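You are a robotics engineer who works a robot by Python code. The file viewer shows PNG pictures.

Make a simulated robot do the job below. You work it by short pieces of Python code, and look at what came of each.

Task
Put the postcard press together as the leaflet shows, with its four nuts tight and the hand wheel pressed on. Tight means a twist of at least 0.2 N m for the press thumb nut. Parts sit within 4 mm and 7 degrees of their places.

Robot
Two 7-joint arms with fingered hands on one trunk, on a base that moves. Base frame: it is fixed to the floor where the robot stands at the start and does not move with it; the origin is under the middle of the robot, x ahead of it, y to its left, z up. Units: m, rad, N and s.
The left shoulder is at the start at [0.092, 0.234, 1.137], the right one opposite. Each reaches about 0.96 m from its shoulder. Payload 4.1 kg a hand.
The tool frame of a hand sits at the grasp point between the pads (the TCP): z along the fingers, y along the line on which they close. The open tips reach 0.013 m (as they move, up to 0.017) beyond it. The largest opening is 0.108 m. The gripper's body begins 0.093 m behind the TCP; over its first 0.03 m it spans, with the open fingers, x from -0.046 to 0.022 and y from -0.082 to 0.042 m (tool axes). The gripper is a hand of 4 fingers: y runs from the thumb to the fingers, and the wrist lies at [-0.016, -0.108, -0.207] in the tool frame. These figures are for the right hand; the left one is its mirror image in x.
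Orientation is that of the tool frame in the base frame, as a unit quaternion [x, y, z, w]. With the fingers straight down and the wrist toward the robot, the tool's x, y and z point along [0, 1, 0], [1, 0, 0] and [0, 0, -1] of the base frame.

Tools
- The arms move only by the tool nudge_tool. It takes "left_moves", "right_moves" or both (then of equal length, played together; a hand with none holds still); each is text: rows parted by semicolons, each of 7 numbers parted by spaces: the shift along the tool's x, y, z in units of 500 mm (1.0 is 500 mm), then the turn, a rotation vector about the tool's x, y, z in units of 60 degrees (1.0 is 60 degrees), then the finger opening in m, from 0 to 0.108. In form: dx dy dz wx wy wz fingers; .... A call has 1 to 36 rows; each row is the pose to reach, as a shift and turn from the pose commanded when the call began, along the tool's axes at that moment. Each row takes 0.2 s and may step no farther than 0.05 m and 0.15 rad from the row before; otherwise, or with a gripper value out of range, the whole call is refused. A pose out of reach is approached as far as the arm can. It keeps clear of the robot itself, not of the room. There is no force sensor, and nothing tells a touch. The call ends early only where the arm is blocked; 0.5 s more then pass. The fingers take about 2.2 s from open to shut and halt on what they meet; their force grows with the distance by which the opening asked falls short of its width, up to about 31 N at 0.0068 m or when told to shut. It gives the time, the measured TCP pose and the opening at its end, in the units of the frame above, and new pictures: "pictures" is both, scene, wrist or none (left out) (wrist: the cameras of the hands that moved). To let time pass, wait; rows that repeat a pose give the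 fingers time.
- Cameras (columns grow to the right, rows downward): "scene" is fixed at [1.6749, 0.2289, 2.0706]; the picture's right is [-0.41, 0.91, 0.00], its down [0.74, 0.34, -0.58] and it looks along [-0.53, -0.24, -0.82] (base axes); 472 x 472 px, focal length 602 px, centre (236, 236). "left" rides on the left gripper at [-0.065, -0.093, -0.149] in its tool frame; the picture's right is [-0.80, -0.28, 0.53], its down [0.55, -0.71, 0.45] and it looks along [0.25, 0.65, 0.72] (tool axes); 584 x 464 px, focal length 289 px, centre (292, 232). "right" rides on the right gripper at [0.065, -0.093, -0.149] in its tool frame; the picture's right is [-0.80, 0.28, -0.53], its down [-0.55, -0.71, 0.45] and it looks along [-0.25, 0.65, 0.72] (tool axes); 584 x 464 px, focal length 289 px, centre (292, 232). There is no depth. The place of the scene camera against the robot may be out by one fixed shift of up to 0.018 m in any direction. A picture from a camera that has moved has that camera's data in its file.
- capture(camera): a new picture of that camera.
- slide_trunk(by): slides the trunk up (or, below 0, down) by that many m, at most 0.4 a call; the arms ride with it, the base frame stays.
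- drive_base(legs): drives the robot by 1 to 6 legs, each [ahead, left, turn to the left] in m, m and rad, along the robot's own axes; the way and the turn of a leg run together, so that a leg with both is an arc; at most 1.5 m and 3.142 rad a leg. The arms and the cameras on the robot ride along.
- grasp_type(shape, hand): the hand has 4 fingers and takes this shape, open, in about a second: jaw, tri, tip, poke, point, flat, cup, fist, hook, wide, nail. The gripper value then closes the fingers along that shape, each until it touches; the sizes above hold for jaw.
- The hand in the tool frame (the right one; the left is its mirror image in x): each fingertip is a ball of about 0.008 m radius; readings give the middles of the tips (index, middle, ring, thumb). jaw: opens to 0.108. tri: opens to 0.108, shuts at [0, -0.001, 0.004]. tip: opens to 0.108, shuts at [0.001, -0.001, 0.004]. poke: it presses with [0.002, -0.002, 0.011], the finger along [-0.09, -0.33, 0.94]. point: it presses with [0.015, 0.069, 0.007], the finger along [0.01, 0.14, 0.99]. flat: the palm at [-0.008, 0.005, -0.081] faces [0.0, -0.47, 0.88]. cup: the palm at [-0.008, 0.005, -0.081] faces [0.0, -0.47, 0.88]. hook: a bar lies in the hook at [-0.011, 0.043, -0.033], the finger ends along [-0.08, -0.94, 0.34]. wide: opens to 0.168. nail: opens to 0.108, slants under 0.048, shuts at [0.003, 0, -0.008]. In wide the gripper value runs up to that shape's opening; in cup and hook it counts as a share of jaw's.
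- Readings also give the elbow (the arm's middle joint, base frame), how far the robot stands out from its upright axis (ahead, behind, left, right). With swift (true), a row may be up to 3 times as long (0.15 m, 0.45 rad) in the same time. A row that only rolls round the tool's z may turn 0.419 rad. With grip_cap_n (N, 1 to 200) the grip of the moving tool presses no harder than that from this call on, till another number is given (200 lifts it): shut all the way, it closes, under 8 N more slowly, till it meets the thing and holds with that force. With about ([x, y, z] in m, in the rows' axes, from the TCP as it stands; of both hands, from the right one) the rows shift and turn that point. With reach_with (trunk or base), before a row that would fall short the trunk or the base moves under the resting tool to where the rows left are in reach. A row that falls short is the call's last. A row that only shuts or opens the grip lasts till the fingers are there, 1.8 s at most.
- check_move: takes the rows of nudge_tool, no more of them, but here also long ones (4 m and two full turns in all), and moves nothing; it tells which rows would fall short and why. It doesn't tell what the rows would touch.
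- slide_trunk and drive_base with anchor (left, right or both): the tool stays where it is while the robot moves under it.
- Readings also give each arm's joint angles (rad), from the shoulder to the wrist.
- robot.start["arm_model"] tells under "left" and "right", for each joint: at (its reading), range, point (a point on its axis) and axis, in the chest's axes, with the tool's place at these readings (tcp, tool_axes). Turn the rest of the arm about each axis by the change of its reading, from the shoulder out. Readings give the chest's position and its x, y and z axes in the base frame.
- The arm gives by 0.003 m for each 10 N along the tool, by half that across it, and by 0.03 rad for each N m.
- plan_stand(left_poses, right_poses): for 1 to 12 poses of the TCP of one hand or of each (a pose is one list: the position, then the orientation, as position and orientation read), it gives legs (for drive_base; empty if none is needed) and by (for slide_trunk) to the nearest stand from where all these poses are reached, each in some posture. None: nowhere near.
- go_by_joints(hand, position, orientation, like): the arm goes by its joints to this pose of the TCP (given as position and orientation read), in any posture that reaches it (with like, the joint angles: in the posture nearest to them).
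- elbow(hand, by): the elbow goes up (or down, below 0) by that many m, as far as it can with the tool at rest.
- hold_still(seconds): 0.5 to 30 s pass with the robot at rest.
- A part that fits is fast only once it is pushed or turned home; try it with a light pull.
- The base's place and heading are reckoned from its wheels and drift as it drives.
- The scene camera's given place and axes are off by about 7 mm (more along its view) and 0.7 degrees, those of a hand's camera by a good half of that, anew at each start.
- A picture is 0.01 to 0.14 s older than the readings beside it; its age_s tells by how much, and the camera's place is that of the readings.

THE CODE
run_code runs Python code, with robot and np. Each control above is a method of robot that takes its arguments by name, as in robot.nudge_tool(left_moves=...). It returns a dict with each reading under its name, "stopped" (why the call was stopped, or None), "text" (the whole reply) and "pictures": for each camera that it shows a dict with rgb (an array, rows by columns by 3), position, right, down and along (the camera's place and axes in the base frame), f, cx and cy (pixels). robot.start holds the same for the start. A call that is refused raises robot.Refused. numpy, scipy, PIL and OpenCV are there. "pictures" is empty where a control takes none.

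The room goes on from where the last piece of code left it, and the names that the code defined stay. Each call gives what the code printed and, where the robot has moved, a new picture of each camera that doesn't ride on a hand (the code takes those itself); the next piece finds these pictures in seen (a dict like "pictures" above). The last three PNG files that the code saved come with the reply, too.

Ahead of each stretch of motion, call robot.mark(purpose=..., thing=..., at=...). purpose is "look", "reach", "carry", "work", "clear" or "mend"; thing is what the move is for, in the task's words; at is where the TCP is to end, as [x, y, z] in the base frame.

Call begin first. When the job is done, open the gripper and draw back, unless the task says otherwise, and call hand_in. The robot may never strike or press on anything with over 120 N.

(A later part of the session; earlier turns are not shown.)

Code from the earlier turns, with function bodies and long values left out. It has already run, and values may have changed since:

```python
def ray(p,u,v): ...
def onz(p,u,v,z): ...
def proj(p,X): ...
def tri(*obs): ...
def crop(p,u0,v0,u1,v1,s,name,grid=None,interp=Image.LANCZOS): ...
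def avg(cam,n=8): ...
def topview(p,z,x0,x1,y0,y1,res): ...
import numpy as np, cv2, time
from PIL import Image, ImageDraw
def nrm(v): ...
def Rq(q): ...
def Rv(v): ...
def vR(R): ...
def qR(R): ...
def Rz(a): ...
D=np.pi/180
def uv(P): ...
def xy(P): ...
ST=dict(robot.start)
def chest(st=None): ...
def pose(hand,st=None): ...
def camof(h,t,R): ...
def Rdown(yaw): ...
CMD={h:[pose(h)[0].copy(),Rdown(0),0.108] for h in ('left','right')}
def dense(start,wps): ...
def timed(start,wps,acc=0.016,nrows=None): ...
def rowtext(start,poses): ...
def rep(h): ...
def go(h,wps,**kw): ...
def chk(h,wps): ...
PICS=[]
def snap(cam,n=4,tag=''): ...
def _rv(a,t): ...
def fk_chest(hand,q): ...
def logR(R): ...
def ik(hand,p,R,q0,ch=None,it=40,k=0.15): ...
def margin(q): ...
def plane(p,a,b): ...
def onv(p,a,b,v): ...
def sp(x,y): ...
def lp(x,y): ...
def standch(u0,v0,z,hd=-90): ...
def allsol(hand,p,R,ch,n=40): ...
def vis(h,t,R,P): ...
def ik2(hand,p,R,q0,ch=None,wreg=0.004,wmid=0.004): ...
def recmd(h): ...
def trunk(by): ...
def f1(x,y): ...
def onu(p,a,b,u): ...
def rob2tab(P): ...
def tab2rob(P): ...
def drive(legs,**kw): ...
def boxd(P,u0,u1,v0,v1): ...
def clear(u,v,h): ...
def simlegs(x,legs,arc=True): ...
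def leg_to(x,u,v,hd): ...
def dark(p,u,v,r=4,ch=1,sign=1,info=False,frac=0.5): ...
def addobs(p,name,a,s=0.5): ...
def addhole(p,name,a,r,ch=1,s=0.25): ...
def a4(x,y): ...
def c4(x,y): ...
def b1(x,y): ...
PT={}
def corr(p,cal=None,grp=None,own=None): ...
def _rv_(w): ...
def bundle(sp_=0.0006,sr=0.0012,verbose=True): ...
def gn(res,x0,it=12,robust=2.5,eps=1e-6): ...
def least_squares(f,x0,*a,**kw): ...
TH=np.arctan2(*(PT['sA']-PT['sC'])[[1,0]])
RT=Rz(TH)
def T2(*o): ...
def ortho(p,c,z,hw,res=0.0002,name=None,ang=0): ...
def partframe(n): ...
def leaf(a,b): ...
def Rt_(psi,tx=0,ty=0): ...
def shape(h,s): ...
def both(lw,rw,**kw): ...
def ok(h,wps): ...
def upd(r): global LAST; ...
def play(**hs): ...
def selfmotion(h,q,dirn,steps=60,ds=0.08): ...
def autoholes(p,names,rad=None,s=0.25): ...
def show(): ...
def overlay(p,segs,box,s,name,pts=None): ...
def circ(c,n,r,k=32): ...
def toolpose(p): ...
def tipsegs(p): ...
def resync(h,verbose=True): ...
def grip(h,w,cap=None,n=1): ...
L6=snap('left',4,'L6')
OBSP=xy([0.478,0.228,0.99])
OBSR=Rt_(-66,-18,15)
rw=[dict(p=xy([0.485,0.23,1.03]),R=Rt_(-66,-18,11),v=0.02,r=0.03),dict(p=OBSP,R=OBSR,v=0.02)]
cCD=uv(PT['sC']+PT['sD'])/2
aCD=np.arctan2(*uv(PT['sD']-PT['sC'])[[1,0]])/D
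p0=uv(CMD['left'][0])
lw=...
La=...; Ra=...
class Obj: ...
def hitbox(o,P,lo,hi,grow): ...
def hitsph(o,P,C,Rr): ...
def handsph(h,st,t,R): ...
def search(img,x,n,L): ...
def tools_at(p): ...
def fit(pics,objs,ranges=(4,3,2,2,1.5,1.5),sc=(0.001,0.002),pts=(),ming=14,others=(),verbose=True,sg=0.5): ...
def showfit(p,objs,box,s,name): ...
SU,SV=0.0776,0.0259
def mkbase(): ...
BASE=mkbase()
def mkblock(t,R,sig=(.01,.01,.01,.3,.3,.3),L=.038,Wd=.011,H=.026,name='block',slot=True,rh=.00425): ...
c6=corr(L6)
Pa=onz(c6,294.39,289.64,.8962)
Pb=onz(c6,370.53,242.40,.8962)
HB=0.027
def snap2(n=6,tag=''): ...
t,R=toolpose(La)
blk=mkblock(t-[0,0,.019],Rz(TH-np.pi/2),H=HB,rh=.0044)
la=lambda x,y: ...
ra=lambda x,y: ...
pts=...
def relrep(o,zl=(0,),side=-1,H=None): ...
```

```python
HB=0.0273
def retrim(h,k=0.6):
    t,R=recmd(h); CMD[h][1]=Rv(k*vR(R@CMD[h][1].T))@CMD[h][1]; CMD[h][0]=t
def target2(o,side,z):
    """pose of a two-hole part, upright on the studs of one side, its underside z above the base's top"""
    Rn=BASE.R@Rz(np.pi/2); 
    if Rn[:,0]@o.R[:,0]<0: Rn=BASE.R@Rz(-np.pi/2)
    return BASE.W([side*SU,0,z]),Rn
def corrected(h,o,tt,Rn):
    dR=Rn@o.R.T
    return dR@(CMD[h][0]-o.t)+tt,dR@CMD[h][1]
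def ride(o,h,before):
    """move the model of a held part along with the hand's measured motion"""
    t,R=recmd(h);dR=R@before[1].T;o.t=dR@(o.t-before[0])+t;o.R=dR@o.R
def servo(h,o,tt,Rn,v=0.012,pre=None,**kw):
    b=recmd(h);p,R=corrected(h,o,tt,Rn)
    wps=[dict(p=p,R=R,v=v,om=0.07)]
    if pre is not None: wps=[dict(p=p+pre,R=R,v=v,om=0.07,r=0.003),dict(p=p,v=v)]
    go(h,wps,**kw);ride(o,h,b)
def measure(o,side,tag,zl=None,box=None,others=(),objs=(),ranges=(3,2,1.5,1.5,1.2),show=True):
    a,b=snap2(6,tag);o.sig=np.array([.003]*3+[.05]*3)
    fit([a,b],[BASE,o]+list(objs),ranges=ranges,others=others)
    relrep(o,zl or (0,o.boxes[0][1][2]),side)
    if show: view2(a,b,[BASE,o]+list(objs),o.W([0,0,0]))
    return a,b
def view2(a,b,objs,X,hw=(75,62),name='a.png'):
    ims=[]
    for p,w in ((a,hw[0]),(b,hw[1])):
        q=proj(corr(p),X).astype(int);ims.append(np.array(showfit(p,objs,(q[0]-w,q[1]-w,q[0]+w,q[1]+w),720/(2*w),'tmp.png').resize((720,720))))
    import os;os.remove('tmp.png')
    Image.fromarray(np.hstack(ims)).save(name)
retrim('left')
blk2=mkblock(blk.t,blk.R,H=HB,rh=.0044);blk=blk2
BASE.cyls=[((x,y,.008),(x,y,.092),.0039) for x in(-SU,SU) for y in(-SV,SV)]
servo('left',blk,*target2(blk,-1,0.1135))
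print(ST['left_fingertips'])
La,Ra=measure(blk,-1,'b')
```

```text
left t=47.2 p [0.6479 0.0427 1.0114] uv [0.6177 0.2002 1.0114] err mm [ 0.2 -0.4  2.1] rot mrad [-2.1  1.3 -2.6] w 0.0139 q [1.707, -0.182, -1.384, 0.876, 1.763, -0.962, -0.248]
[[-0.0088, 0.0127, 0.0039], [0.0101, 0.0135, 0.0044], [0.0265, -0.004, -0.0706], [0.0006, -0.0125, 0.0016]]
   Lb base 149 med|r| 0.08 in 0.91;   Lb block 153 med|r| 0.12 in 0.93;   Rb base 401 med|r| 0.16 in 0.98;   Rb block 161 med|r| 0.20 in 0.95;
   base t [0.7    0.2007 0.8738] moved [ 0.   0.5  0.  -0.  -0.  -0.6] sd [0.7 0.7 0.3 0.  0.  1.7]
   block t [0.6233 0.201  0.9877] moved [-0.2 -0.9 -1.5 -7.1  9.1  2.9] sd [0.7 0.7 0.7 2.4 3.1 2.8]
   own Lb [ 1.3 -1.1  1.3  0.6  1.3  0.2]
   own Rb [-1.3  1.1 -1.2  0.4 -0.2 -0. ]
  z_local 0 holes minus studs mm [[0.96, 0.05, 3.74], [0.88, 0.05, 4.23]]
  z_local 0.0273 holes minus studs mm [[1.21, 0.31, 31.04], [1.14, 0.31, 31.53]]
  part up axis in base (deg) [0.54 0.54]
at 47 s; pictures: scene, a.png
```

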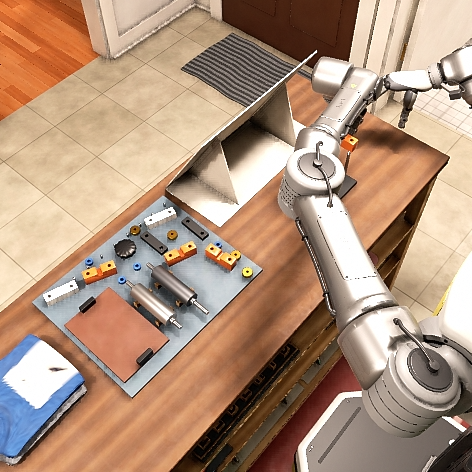

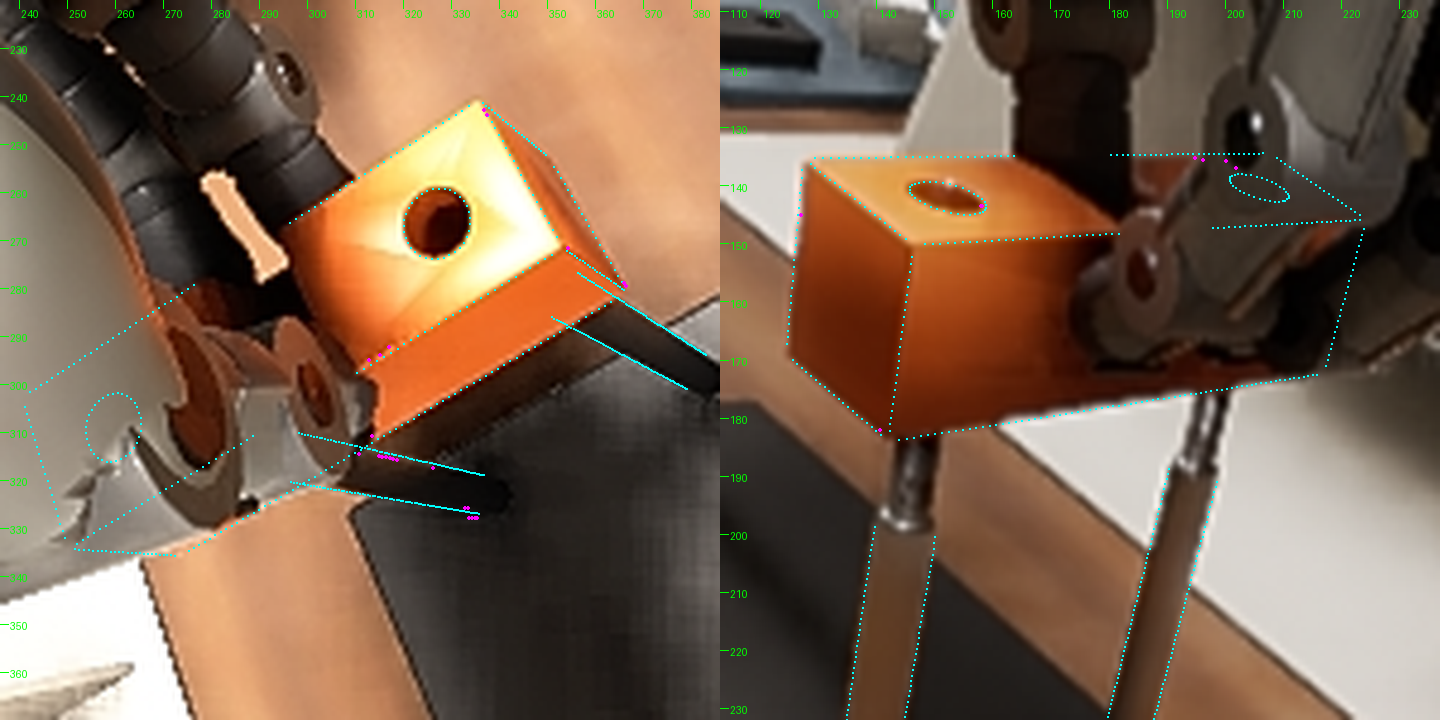

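```python
servo('left',blk,*target2(blk,-1,0.097),v=0.006,pre=np.array([0,0,0.015]))
print(ST['left_fingertips'])
La,Ra=measure(blk,-1,'c')
```

```text
left t=49.3 p [0.6446 0.042  0.9938] uv [0.6146 0.1987 0.9938] err mm [-2.  -1.1  1.6] rot mrad [-5.   3.8  4.8] w 0.0126 q [1.684, -0.222, -1.386, 0.815, 1.754, -0.962, -0.271]
[[-0.0093, 0.0117, 0.0037], [0.0089, 0.012, 0.0034], [0.0265, -0.004, -0.0706], [0.0006, -0.0125, 0.0016]]
   Lc base 122 med|r| 0.11 in 0.90;   Lc block 155 med|r| 0.14 in 0.92;   Rc base 385 med|r| 0.15 in 0.96;   Rc block 158 med|r| 0.19 in 0.96;
   base t [0.7001 0.2    0.8738] moved [ 0.1 -0.7  0.  -0.  -0.   0.1] sd [0.7 0.7 0.3 0.  0.  1.7]
   block t [0.6214 0.2001 0.9691] moved [  0.9   0.8  -0.4  -3.3 -17.1  -1.4] sd [0.7 0.7 0.7 2.5 3.2 2.7]
   own Lc [ 1.4 -0.6  1.4  2.4  1.6  0. ]
   own Rc [-1.5  0.7 -1.4  0.2 -0.2 -0.4]
  z_local 0 holes minus studs mm [[-1.24, -0.08, -14.87], [-1.02, -0.07, -14.38]]
  z_local 0.0273 holes minus studs mm [[-1.65, 0.18, 12.42], [-1.43, 0.19, 12.91]]
  part up axis in base (deg) [-0.86  0.54]
at 49 s; pictures: scene, a.png
```

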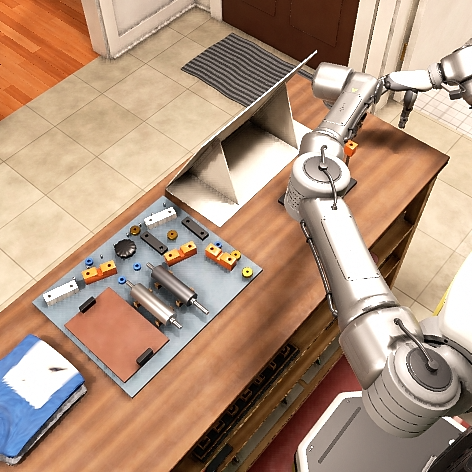

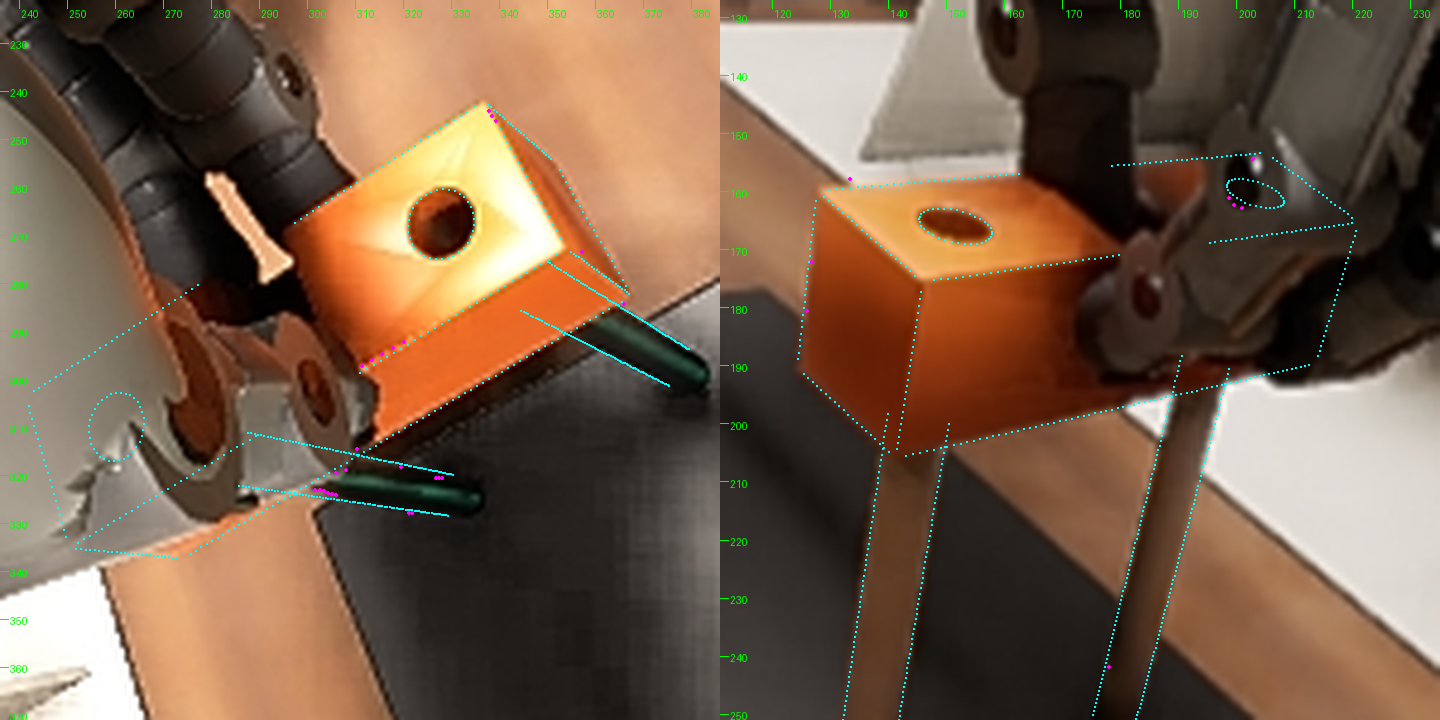

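```python
resync('left')
servo('left',blk,*target2(blk,-1,0.087),v=0.004,pre=np.array([0,0,0.0085]))
resync('left')
print(ST['left_fingertips'])
La,Ra=measure(blk,-1,'d',ranges=(5,3,2,1.5,1.2))
```

```text
left cam-derived minus cmd mm [-0.83  0.17  0.76] mrad [-8.2  3.7  3.5]
left t=50.4 p [0.6467 0.0426 0.9869] uv [0.6165 0.1998 0.9869] err mm [-1.3 -0.   3. ] rot mrad [-4.7  1.3  1.6] w 0.0126 q [1.662, -0.216, -1.381, 0.819, 1.756, -0.956, -0.29]
left cam-derived minus cmd mm [0.16 1.4  1.92] mrad [-2.6  3.7  1.7]
[[-0.0093, 0.0117, 0.0037], [0.0089, 0.012, 0.0034], [0.0265, -0.004, -0.0706], [0.0006, -0.0125, 0.0016]]
   Ld base 83 med|r| 0.09 in 0.89;   Ld block 153 med|r| 0.12 in 0.92;   Rd base 381 med|r| 0.19 in 0.88;   Rd block 154 med|r| 0.17 in 0.95;
   base t [0.7003 0.2004 0.8738] moved [ 0.2  0.4  0.  -0.   0.   1.4] sd [0.7 0.7 0.3 0.  0.  1.7]
   block t [0.6233 0.2008 0.9616] moved [-0.1 -0.8 -0.3 -3.6  5.9  2.4] sd [0.7 0.7 0.7 2.5 3.2 2.8]
   own Ld [ 1.4 -0.9  1.3  0.5  0.7  0.1]
   own Rd [-1.4  0.9 -1.3  1.2 -1.7 -0.3]
  z_local 0 holes minus studs mm [[0.69, 0.27, -22.08], [0.64, 0.27, -22.18]]
  z_local 0.0273 holes minus studs mm [[0.85, 0.22, 5.22], [0.8, 0.22, 5.12]]
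  part up axis in base (deg) [ 0.34 -0.11]
at 50 s; pictures: scene, a.png
```

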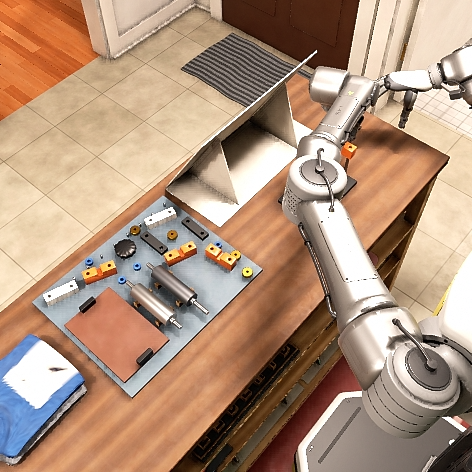

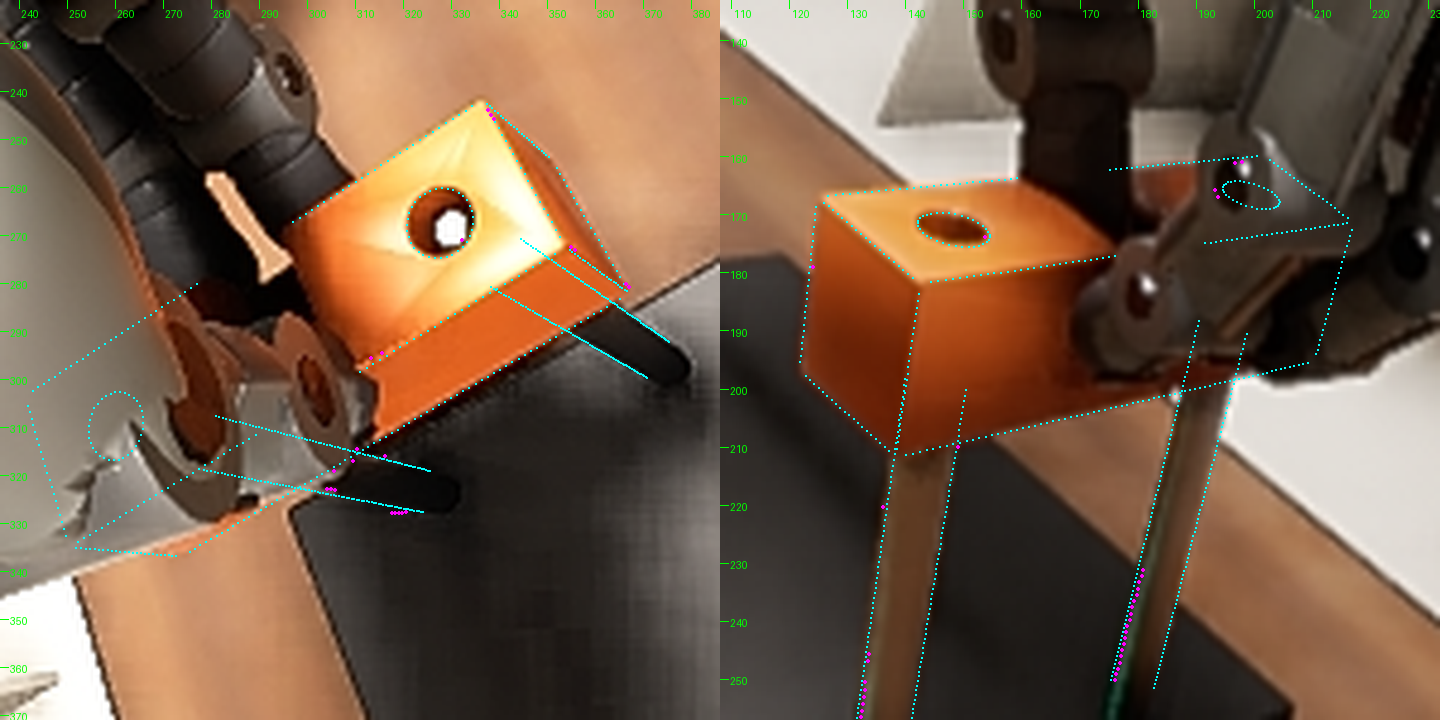

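```python
b=recmd('left')
go('left',[dict(p=CMD['left'][0]+xy([-0.0003,0,-0.05]),v=0.01)]);ride(blk,'left',b)
resync('left');print(ST['left_fingertips'])
La,Ra=measure(blk,-1,'e',ranges=(5,3,2,1.5,1.2))
crop(Ra,100,60,300,310,5,'b.png',grid=10)
```

```text
left t=52.1 p [0.6478 0.0423 0.9377] uv [0.6177 0.1998 0.9377] err mm [ 0.1 -0.4  3.8] rot mrad [-7.2  1.6 -2.9] w 0.0126 q [1.585, -0.283, -1.398, 0.721, 1.721, -0.927, -0.356]
left cam-derived minus cmd mm [0.19 0.62 4.09] mrad [-5.4 -0.7 -1. ]
[[-0.0093, 0.0117, 0.0037], [0.0094, 0.0116, 0.0038], [0.0273, -0.0043, -0.0725], [0.0006, -0.0125, 0.0016]]
   Le base 30 med|r| 0.05 in 0.90;   Le block 150 med|r| 0.12 in 0.89;   Re base 274 med|r| 0.16 in 0.95;   Re block 149 med|r| 0.19 in 0.93;
   base t [0.7004 0.2    0.8738] moved [ 0.2 -0.5 -0.   0.  -0.  -1.8] sd [0.7 0.7 0.3 0.  0.  1.9]
   block t [0.6232 0.2003 0.9137] moved [ 0.   0.4 -0.1  3.3 -5.1  0.6] sd [0.7 0.7 0.8 2.8 3.4 2.7]
   own Le [ 1.  -0.4  0.9  0.   0.4  0.1]
   own Re [-1.   0.4 -0.9  0.3  0.6 -0.3]
  z_local 0 holes minus studs mm [[0.39, 0.13, -69.99], [0.32, 0.13, -70.11]]
  z_local 0.0273 holes minus studs mm [[0.29, 0.07, -42.69], [0.22, 0.07, -42.81]]
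  part up axis in base (deg) [-0.21 -0.13]
at 52 s; pictures: scene, a.png, b.png
```

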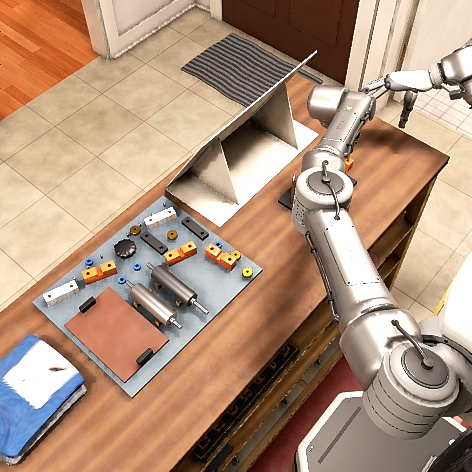

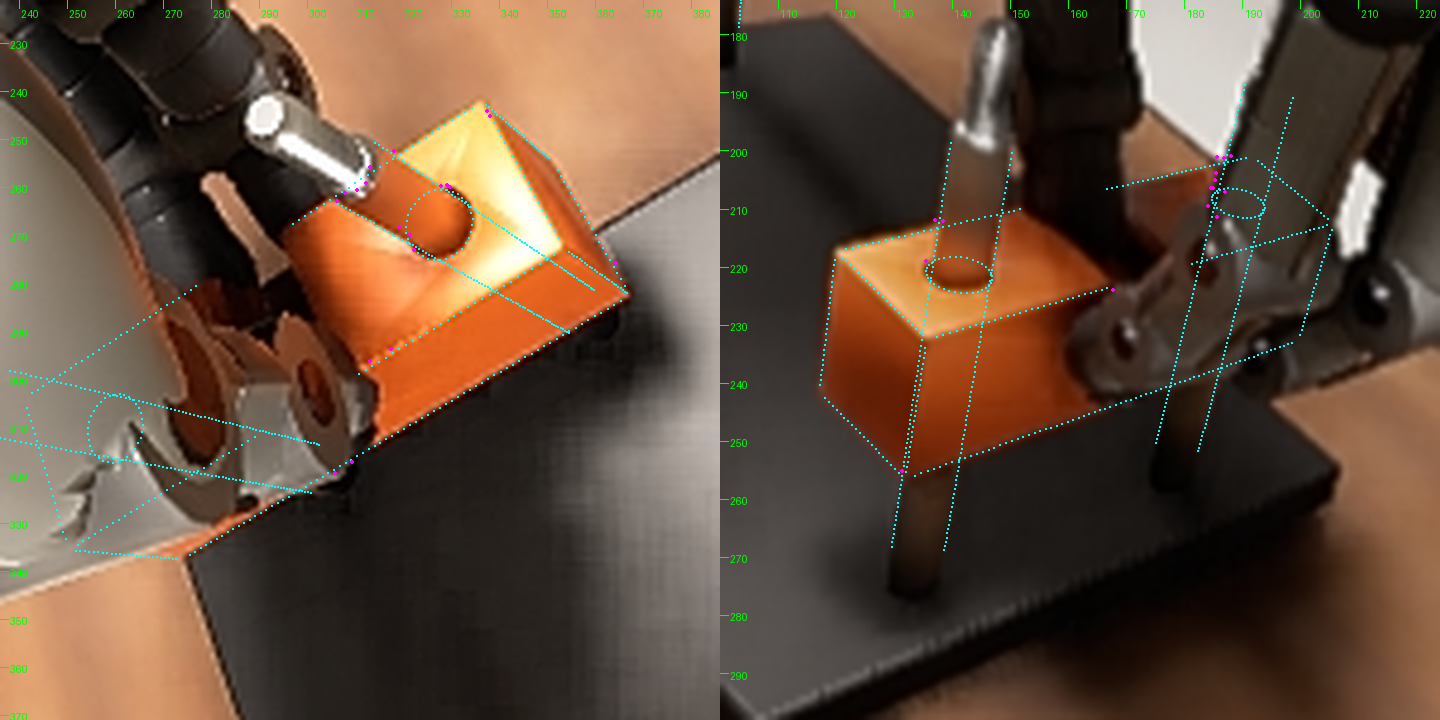

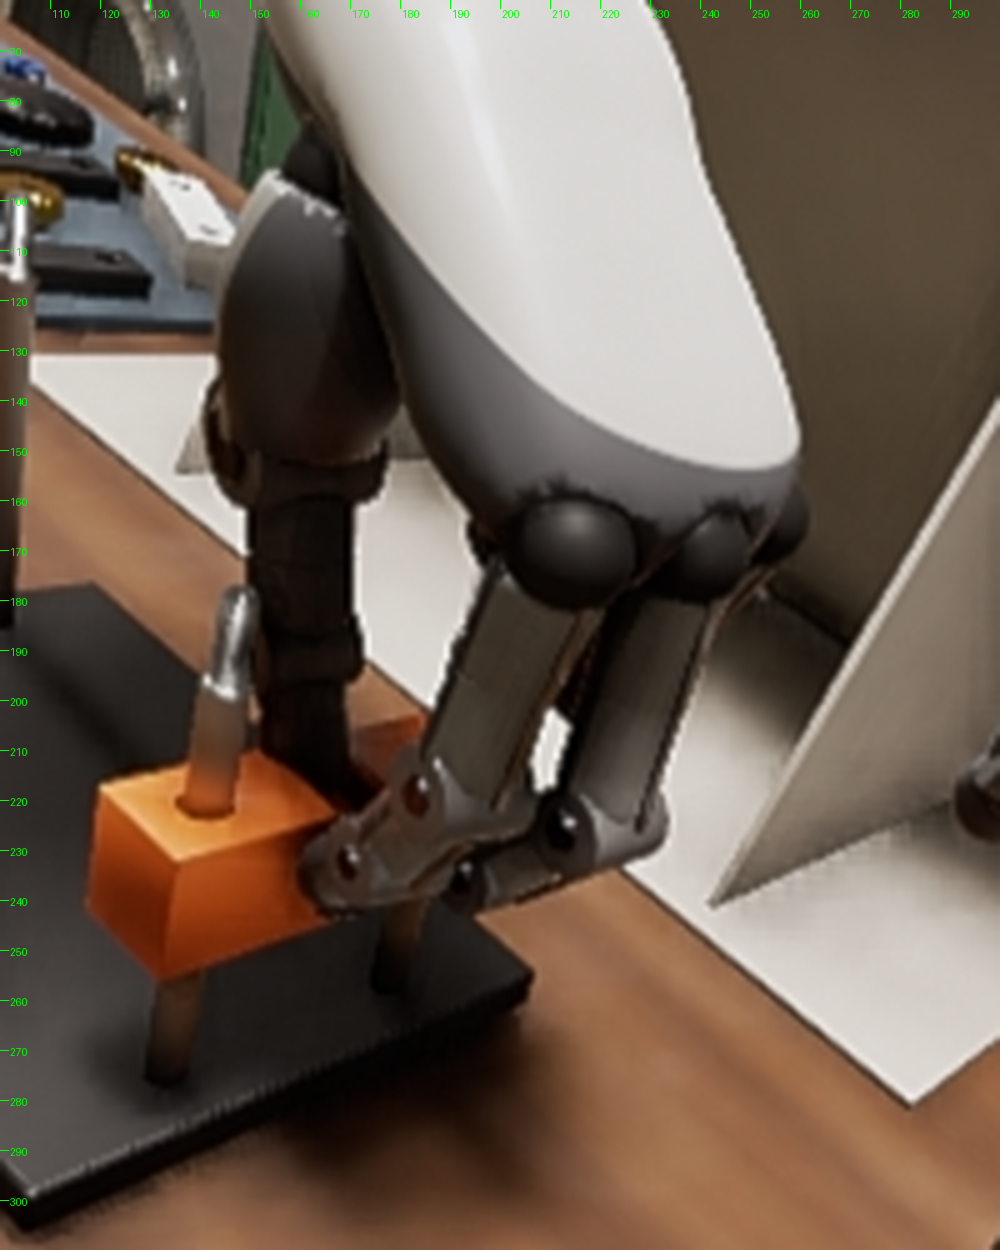

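```python
robot.mark(purpose='clear',thing='first orange bearing block',at=(CMD['left'][0]+[0,0,0.08]).tolist())
p0=CMD['left'][0].copy()
play(left=[(p0+[0,0,0.003],CMD['left'][1],0.02),(p0+[0,0,0.007],CMD['left'][1],0.03),(p0+[0,0,0.010],CMD['left'][1],0.034)])
Rx=snap('right',3,'Rx'); crop(Rx,100,140,240,310,5,'b.png',grid=10)
print(ST['left_fingertips'])
```

```text
left t=53.2 p [0.6452 0.0442 0.9443] uv [0.6147 0.201  0.9443] err mm [-2.5  1.5  0.4] rot mrad [-2.9  2.5 -1.1] w 0.0281 q [1.593, -0.271, -1.391, 0.744, 1.717, -0.93, -0.339]
[[-0.0087, 0.0217, 0.0043], [0.0093, 0.0222, 0.0037], [0.0264, -0.0051, -0.0689], [0.0003, -0.017, 0.0019]]
at 53 s; pictures: scene, b.png
```

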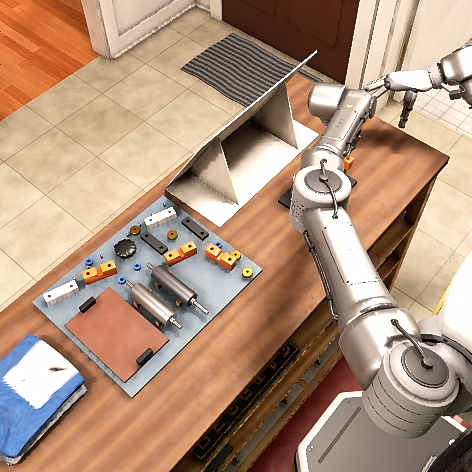

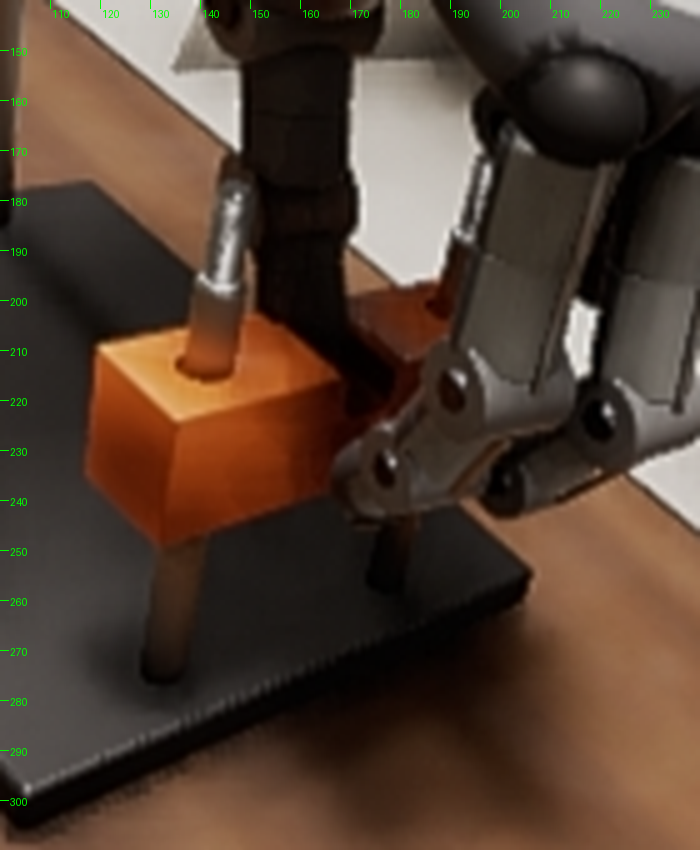

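```python
grip('left',0.044)
Rx=snap('right',3,'Rx'); crop(Rx,100,140,240,310,5,'b.png',grid=10)
```

```text
left t=54.1 p [0.6471 0.0428 0.946 ] uv [0.6169 0.2001 0.946 ] err mm [-0.6  0.1  2.1] rot mrad [-6.   0.1 -1.3] w 0.0462 q [1.597, -0.269, -1.391, 0.744, 1.719, -0.935, -0.339]
tips [[-0.0089, 0.0292, 0.0039], [0.01, 0.0295, 0.0036], [0.0268, -0.0086, -0.0604], [0.0029, -0.0316, 0.0026]]
at 54 s; pictures: scene, b.png
```

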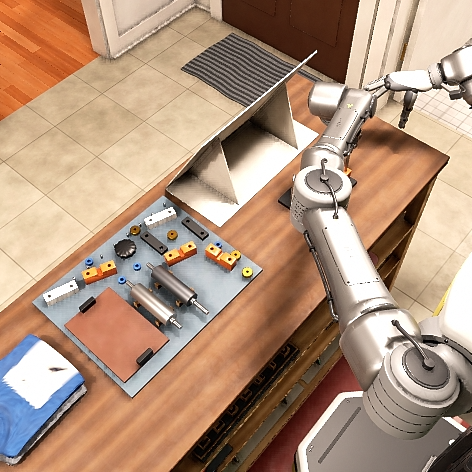

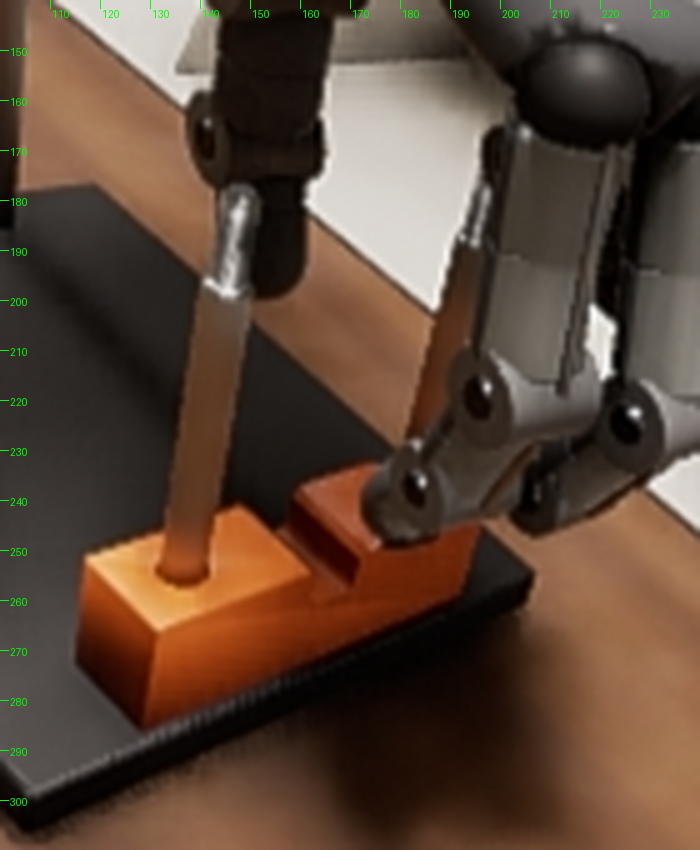

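```python
DONE=[]
def seat(o,side,z):
    o.t,o.R=target2(o,side,z);o.sig=np.array([.0004,.0004,.0005,.003,.003,.005]);DONE.append(o)
blk.name='blockCD';seat(blk,-1,0);B1=blk
def gpose(o,dx,hz,dy=0.0,tx=0.0,flip=False):
    """tool pose for a pinch across a part: tool x along the part's x, tips' middles hz over its underside"""
    xh=o.R[:,0]*(-1 if flip else 1);psi=(np.arctan2(xh[1],xh[0])-TH)/D-90
    R=Rt_(psi,tx);return o.t+xh*dx+R[:,1]*dy+[0,0,hz]-R@[0.0005,0,0.0038],R
def onmat(n,H,**kw):
    c,ang=partframe(n);return mkblock(xy([c[0],c[1],c[2]-H]),Rz(TH+ang),(.003,.003,.002,1e-4,1e-4,.03),H=H,name=n,**kw)
blk=onmat('o2',HB,rh=.0044)
pg,Rg=gpose(blk,0.018,0.020);print(uv(pg))
retrim('left');p0=CMD['left'][0].copy()
up=p0.copy();up[2]=1.025
lw=[dict(p=up,v=0.025,r=0.012),dict(p=xy([0.82,0.19,1.04]),R=Rg,r=0.06),dict(p=pg+[0,0,0.11],w=0.038,r=0.04),dict(p=pg+[0,0,0.05],v=0.025)]
if ok('left',lw):
    robot.mark(purpose='reach',thing='second orange bearing block',at=pg.tolist())
    go('left',lw);resync('left')
    Lp=snap('left',4,'Lp2')
    fit([Lp],[blk],sc=(1e-5,1e-5))
    showfit(Lp,[blk],(200,130,500,430),4,'a.png')
```

```text
[1.0239 0.1315 0.8927]
17 rows; every row is in reach
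left fingertips at the last pose, as now bent (base frame): [[0.998, -0.11, 0.937], [0.993, -0.128, 0.937], [1.025, -0.153, 1.001], [1.054, -0.136, 0.938]]
left t=58.5 p [ 1.0229 -0.1248  0.9406] uv [1.0223 0.1297 0.9406] err mm [-2.  -1.3 -2.1] rot mrad [-3.1 -2.5  1.9] w 0.0402 q [1.337, 0.789, -1.45, 1.674, 1.852, -0.761, -0.602]
left cam-derived minus cmd mm [-2.01 -2.07 -2.6 ] mrad [-2.1 -1.5  0.2]
   Lp2 o2 209 med|r| 0.11 in 0.97;
   o2 t [1.0197 0.149  0.8658] moved [-4.   0.1 -3.1  0.  -0.  88.6] sd [0.1 0.1 0.3 0.1 0.1 1.5]
   own Lp2 [ 0. -0.  0. -0.  0. -0.]
at 59 s; pictures: scene, a.png
```

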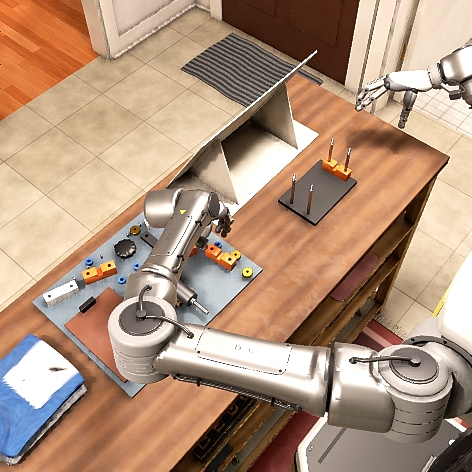

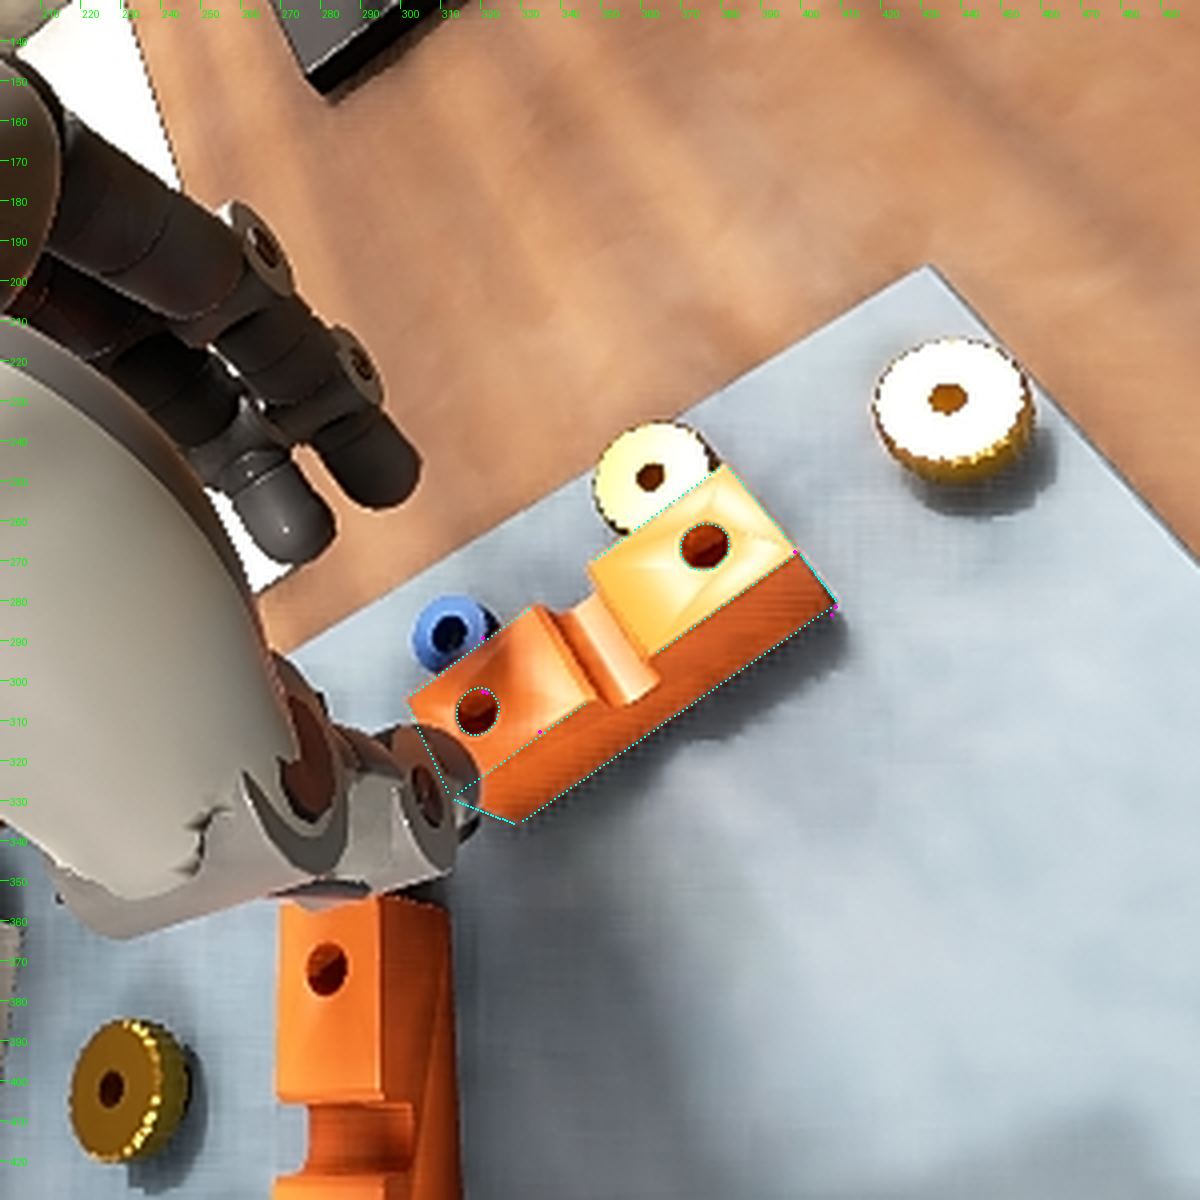

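```python
def pic(tag): return [p for p in PICS if p['tag']==tag][-1]
for p in (L6,Lp,pic('La'),pic('Ra')): p.pop('own',None)
autoholes(L6,['n1','n2','o2b']);autoholes(Lp,['n1','n2','n3','o3b'])
pa=pic('La');pr=pic('Ra')
for k,a in {'cC':la(1226,562),'cD':la(672,873)}.items(): addobs(pa,k,a,0.5)
for k,a in {'sC':(595,716),'sD':(796,687),'sA':(190,376),'sB':(421,397),'cA':(35,757),'cB':(478,704),'cC':(427,1200),'cD':(830,1017)}.items(): addobs(pr,k,ra(*a),0.45)
# o2 after it turned: new names
cp=corr(Lp)
for n,x in (('o5a',SV),('o5b',-SV)):
    PT[n]=blk.W([x,0,HB]);addobs(Lp,n,dark(Lp,*proj(cp,PT[n]),9),0.25)
for n,a in (('o6a',(294.39,289.64)),('o6b',(370.53,242.40))): addobs(L6,n,a,0.25)
crop(Lp,200,0,584,160,3.6,'a.png',grid=10);crop(pa,300,260,584,464,5,'b.png',grid=10)
bundle();show()
```

```text
n1 [ 2.3 -1.2] dia mm 6.4; n2 [ 1.8 -0.8] dia mm 6.4; o2b [ 2.1 -1.2] dia mm 8.6; 
n1 [-0.7 -0. ] dia mm 6.1; n2 [0.  0.1] dia mm 6.0; n3 [ 1.7 -1.7] dia mm 6.2; o3b [ 1.3 -1.4] dia mm 8.4; 
left [ 1.1  3.5  2.  -2.1  1.4  8.2] +- [1.2 1.2 1.6 1.4 1.3 1.4]
right [ 3.1  0.3 -6.5  3.  -2.1  4. ] +- [1.3 1.6 1.4 1.6 1.8 1.3]
scene [ 36.7  33.8 -36.5  -5.5 -25.7 -25.2] +- [4.  4.6 2.6 3.1 2.7 1.6]
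groups {0: array([0.0326, 0.031 , 0.0355]), 1: array([0.0326, 0.0215, 0.0327])}
S0 32 rms 0.14 [ 0.  0.  0. -0. -0.  0.] []
L0 26 rms 0.20 [-0.2 -0.2 -0.3  0.   0.6 -0.6] []
L4 31 rms 0.14 [-0.   0.3 -0.3  0.4  0.  -0.8] []
R4 17 rms 0.16 [ 0.2  0.  -0.  -0.1 -1.   0.2] []
R1 4 rms 0.09 [ 0.2  0.2  0.4  0.4 -0.8  0.3] []
L3 6 rms 0.37 [ 0.   0.   0.  -0.1  0.1  0. ] []
L5 10 rms 0.16 [-0.3 -0.3 -0.3 -0.3  0.3  0.9] []
R5 12 rms 0.22 [-0.4  0.5  0.2  0.6  0.9 -0.5] []
L6 5 rms 0.04 [ 0.3 -0.5 -0.3 -0.2 -0.2  0.4] []
Lp2 6 rms 0.06 [ 0.1  0.2  1.  -0.2  0.3 -0.2] []
La 2 rms 0.15 [ 0.2 -0.2 -0.1 -0.2 -0.2 -0. ] []
Ra 8 rms 0.31 [-0.1 -0.1 -0.4  0.4  0.2  0.1] []
sA sd [0.9 0.8 2. ]
sA [0.7775 0.2258 0.9838]; sB [0.7773 0.1738 0.9838]; sC [0.622  0.2264 0.9838]; sD [0.6218 0.1744 0.9838]; cA [0.7909 0.2586 0.8735]; o1a [1.1033 0.1528 0.8955]; o1b [1.0687 0.1917 0.8955]; o3a [1.1006 0.0623 0.8955]; o3b [1.0514 0.079  0.8955]; n1 [1.0116 0.2243 0.8839]; k1a [0.9935 0.0155 0.8797]; w1a [ 1.0548 -0.0509  0.8885]; bed1 [1.2468 0.004  0.8745]; 
spacing 0.051983830274097406 0.15540991113694252 dir -14.403312708704764
at 59 s; pictures: a.png, b.png
```

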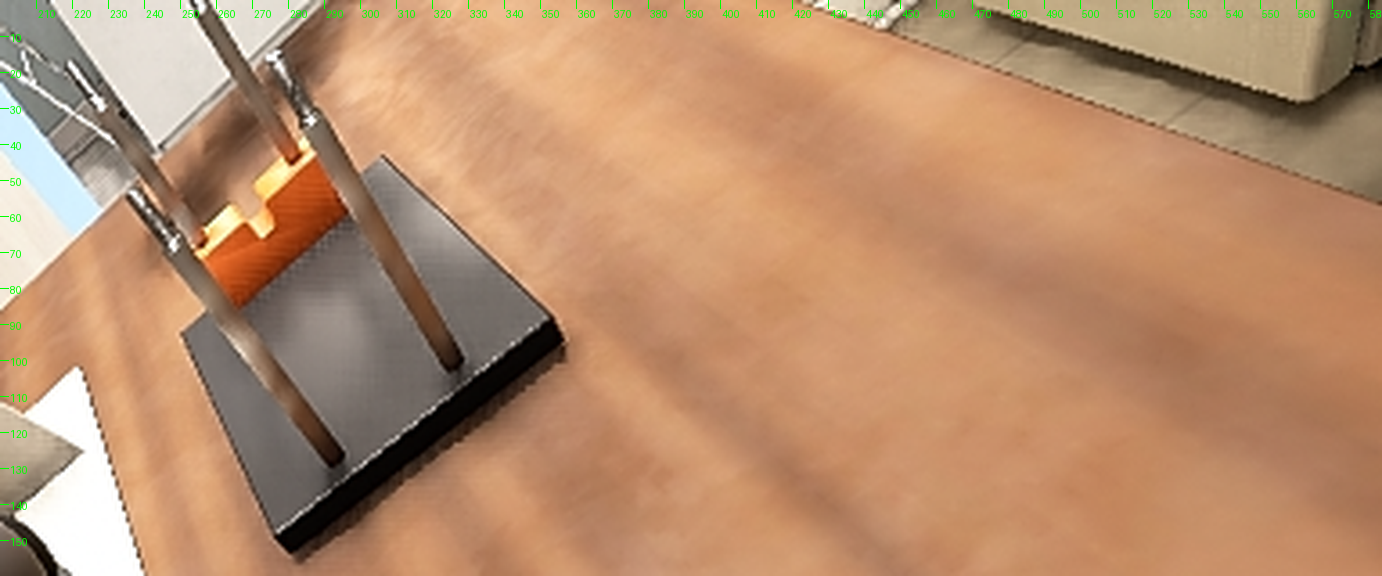

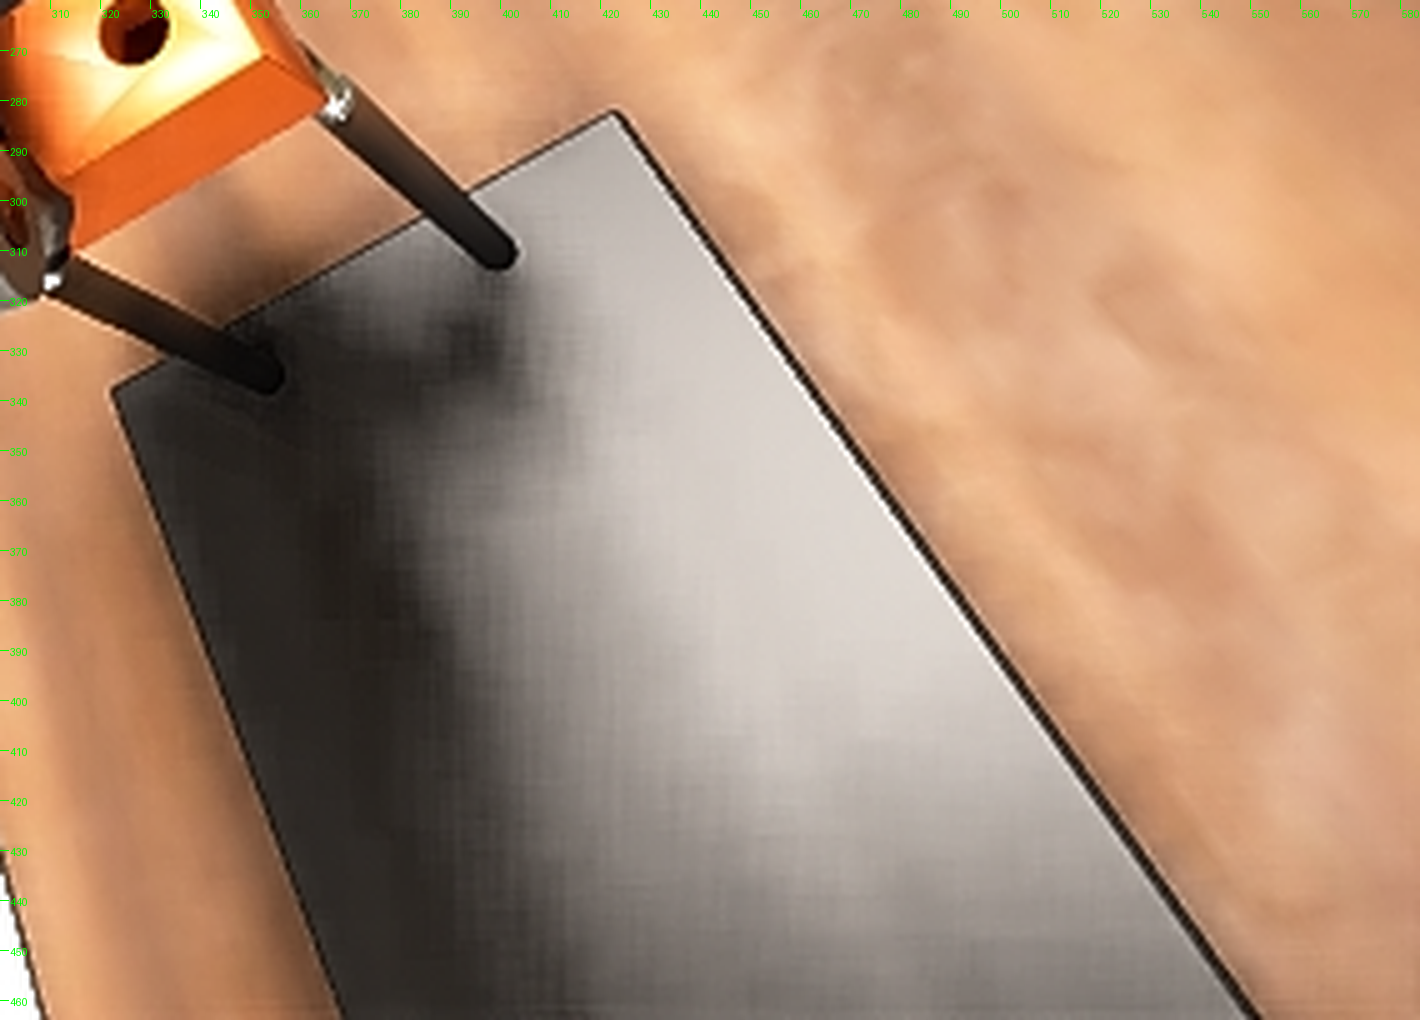

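```python
SU,SV=0.0777,0.026;ZM=0.868;ZT=0.8635
BASE=mkbase();BASE.cyls=[((x,y,.008),(x,y,.092),.0039) for x in(-SU,SU) for y in(-SV,SV)];DONE.clear();seat(B1,-1,0)
def inl(p,o):
    r=[m[3] for m in p['M'] if m[0] is o]; return (len(r[0]),(np.abs(r[0])<.6).mean()) if r else (0,0)
def descend_check(o,pg,Rg,w,tag,h='left',hv=0.022,tol=0.0035):
    t,R=recmd(h);off=CMD[h][0]-t
    go(h,[dict(p=pg+off+[0,0,hv],R=Rg,w=w,v=0.018,r=0.012),dict(p=pg+off,v=0.012)]);resync(h)
    p=snap(h,3,tag);t0=o.t.copy();R0_=o.R.copy();o.sig=np.array([.003,.003,.001,1e-4,1e-4,.03])
    fit([p],[o],sc=(1e-5,1e-5),verbose=False);n,f=inl(p,o);d=np.linalg.norm(o.t-t0)
    t,R=toolpose(p);print('check',n,round(f,2),'moved %.1f mm'%(d*1000),'in tool',((o.t-t)@R*1000).round(1),'yaw %.1f'%(vR(o.R@R0_.T)[2]/D))
    good=n>40 and f>0.75 and d<tol
    if not good: showfit(p,[o],(200,150,440,390),5,'a.png')
    return good
def carry2(o,side,zhover=0.122,zfly=0.135,via=(0.88,0.2),h='left',flipto=None):
    b=recmd(h);tt,Rn=target2(o,side,zhover)
    if flipto is not None and Rn[:,0]@flipto<0: Rn=Rn@Rz(np.pi)
    p,R=corrected(h,o,tt,Rn);p0=CMD[h][0];zf=p[2]+zfly-zhover
    Rm=CMD[h][1]@Rv(vR(CMD[h][1].T@R)*0.8)
    lw=[dict(p=p0+[0,0,0.06],v=0.025,r=0.03),dict(p=xy([via[0],via[1],zf]),R=Rm,r=0.06),dict(p=[p[0],p[1],zf],R=R,r=0.012),dict(p=p,v=0.012)]
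    assert ok(h,lw)
    go(h,lw);ride(o,h,b);resync(h);print(ST[h+'_fingertips'])
blk=onmat('o5',HB,rh=.0044);blk.name='blockAB'
pg,Rg=gpose(blk,0.018,0.0195);print(uv(pg))
retrim('left')
if descend_check(blk,pg,Rg,0.036,'Lg2'):
    grip('left',0.0,12)
    robot.mark(purpose='carry',thing='second orange bearing block',at=BASE.W([SU,-0.018,0.025]).tolist())
    carry2(blk,+1)
    La,Ra=measure(blk,+1,'f',ranges=(8,6,4,3,2,1.5,1.2),others=DONE)
```

```text
[1.0222 0.1324 0.8915]
left t=59.9 p [ 1.0226 -0.1221  0.8925] uv [1.0213 0.1322 0.8925] err mm [-0.9  0.1  1. ] rot mrad [-1.5 -1.3  2.2] w 0.0371 q [1.295, 0.771, -1.532, 1.681, 1.733, -0.634, -0.473]
left cam-derived minus cmd mm [0.55 0.87 1.22] mrad [ 1.5 -0.4  2. ]
check 152 0.93 moved 0.7 mm in tool [-16.7   0.3  25.2] yaw 0.1
left t=61.2 p [ 1.0229 -0.1221  0.8926] uv [1.0216 0.1323 0.8926] err mm [-0.6  0.1  1.1] rot mrad [-1.5 -1.3  0.7] w 0.0198 q [1.295, 0.771, -1.532, 1.681, 1.731, -0.634, -0.473]
tips [[-0.0087, 0.0152, 0.0038], [0.0099, 0.015, 0.0042], [0.0275, -0.0084, -0.0611], [0.0014, -0.0188, 0.0024]]
11 rows; every row is in reach
left fingertips at the last pose, as now bent (base frame): [[0.787, -0.001, 1.016], [0.782, -0.02, 1.016], [0.8, -0.042, 1.081], [0.818, -0.02, 1.017]]
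left t=63.9 p [ 0.8004 -0.0134  1.0183] uv [0.7793 0.1832 1.0183] err mm [ 2.4  0.3 -1.5] rot mrad [0.4 2.8 1.3] w 0.0178 q [1.585, 0.374, -1.48, 1.576, 1.695, -0.719, -0.122]
left cam-derived minus cmd mm [ 1.68  2.02 -1.89] mrad [0.5 4.4 1.7]
[[-0.0087, 0.0152, 0.0038], [0.0091, 0.0145, 0.004], [0.0272, -0.0053, -0.0713], [0.0012, -0.0185, 0.0031]]
   Lf base 348 med|r| 0.05 in 0.99;   Lf blockAB 117 med|r| 0.09 in 0.97;   Rf base 354 med|r| 0.16 in 0.91;   Rf blockAB 184 med|r| 0.22 in 0.84;
   base t [0.6996 0.2001 0.8738] moved [-0.1  0.   0.  -0.   0.   1.6] sd [0.7 0.7 0.3 0.  0.  1.3]
   blockAB t [0.7798 0.1989 0.9924] moved [  1.7  -2.   -0.1 -39.7 -18.    7.8] sd [0.7 0.7 0.8 2.6 3.1 2.6]
   own Lf [-0.1 -0.9  1.   0.4 -0.   2.3]
   own Rf [ 0.   1.2 -0.9  0.6  1.4 -0.7]
  z_local 0 holes minus studs mm [[2.34, -1.01, 7.55], [2.61, -0.97, 9.63]]
  z_local 0.0273 holes minus studs mm [[1.96, 0.08, 34.82], [2.24, 0.12, 36.91]]
  part up axis in base (deg) [-0.79  2.29]
at 64 s; pictures: scene, a.png
```

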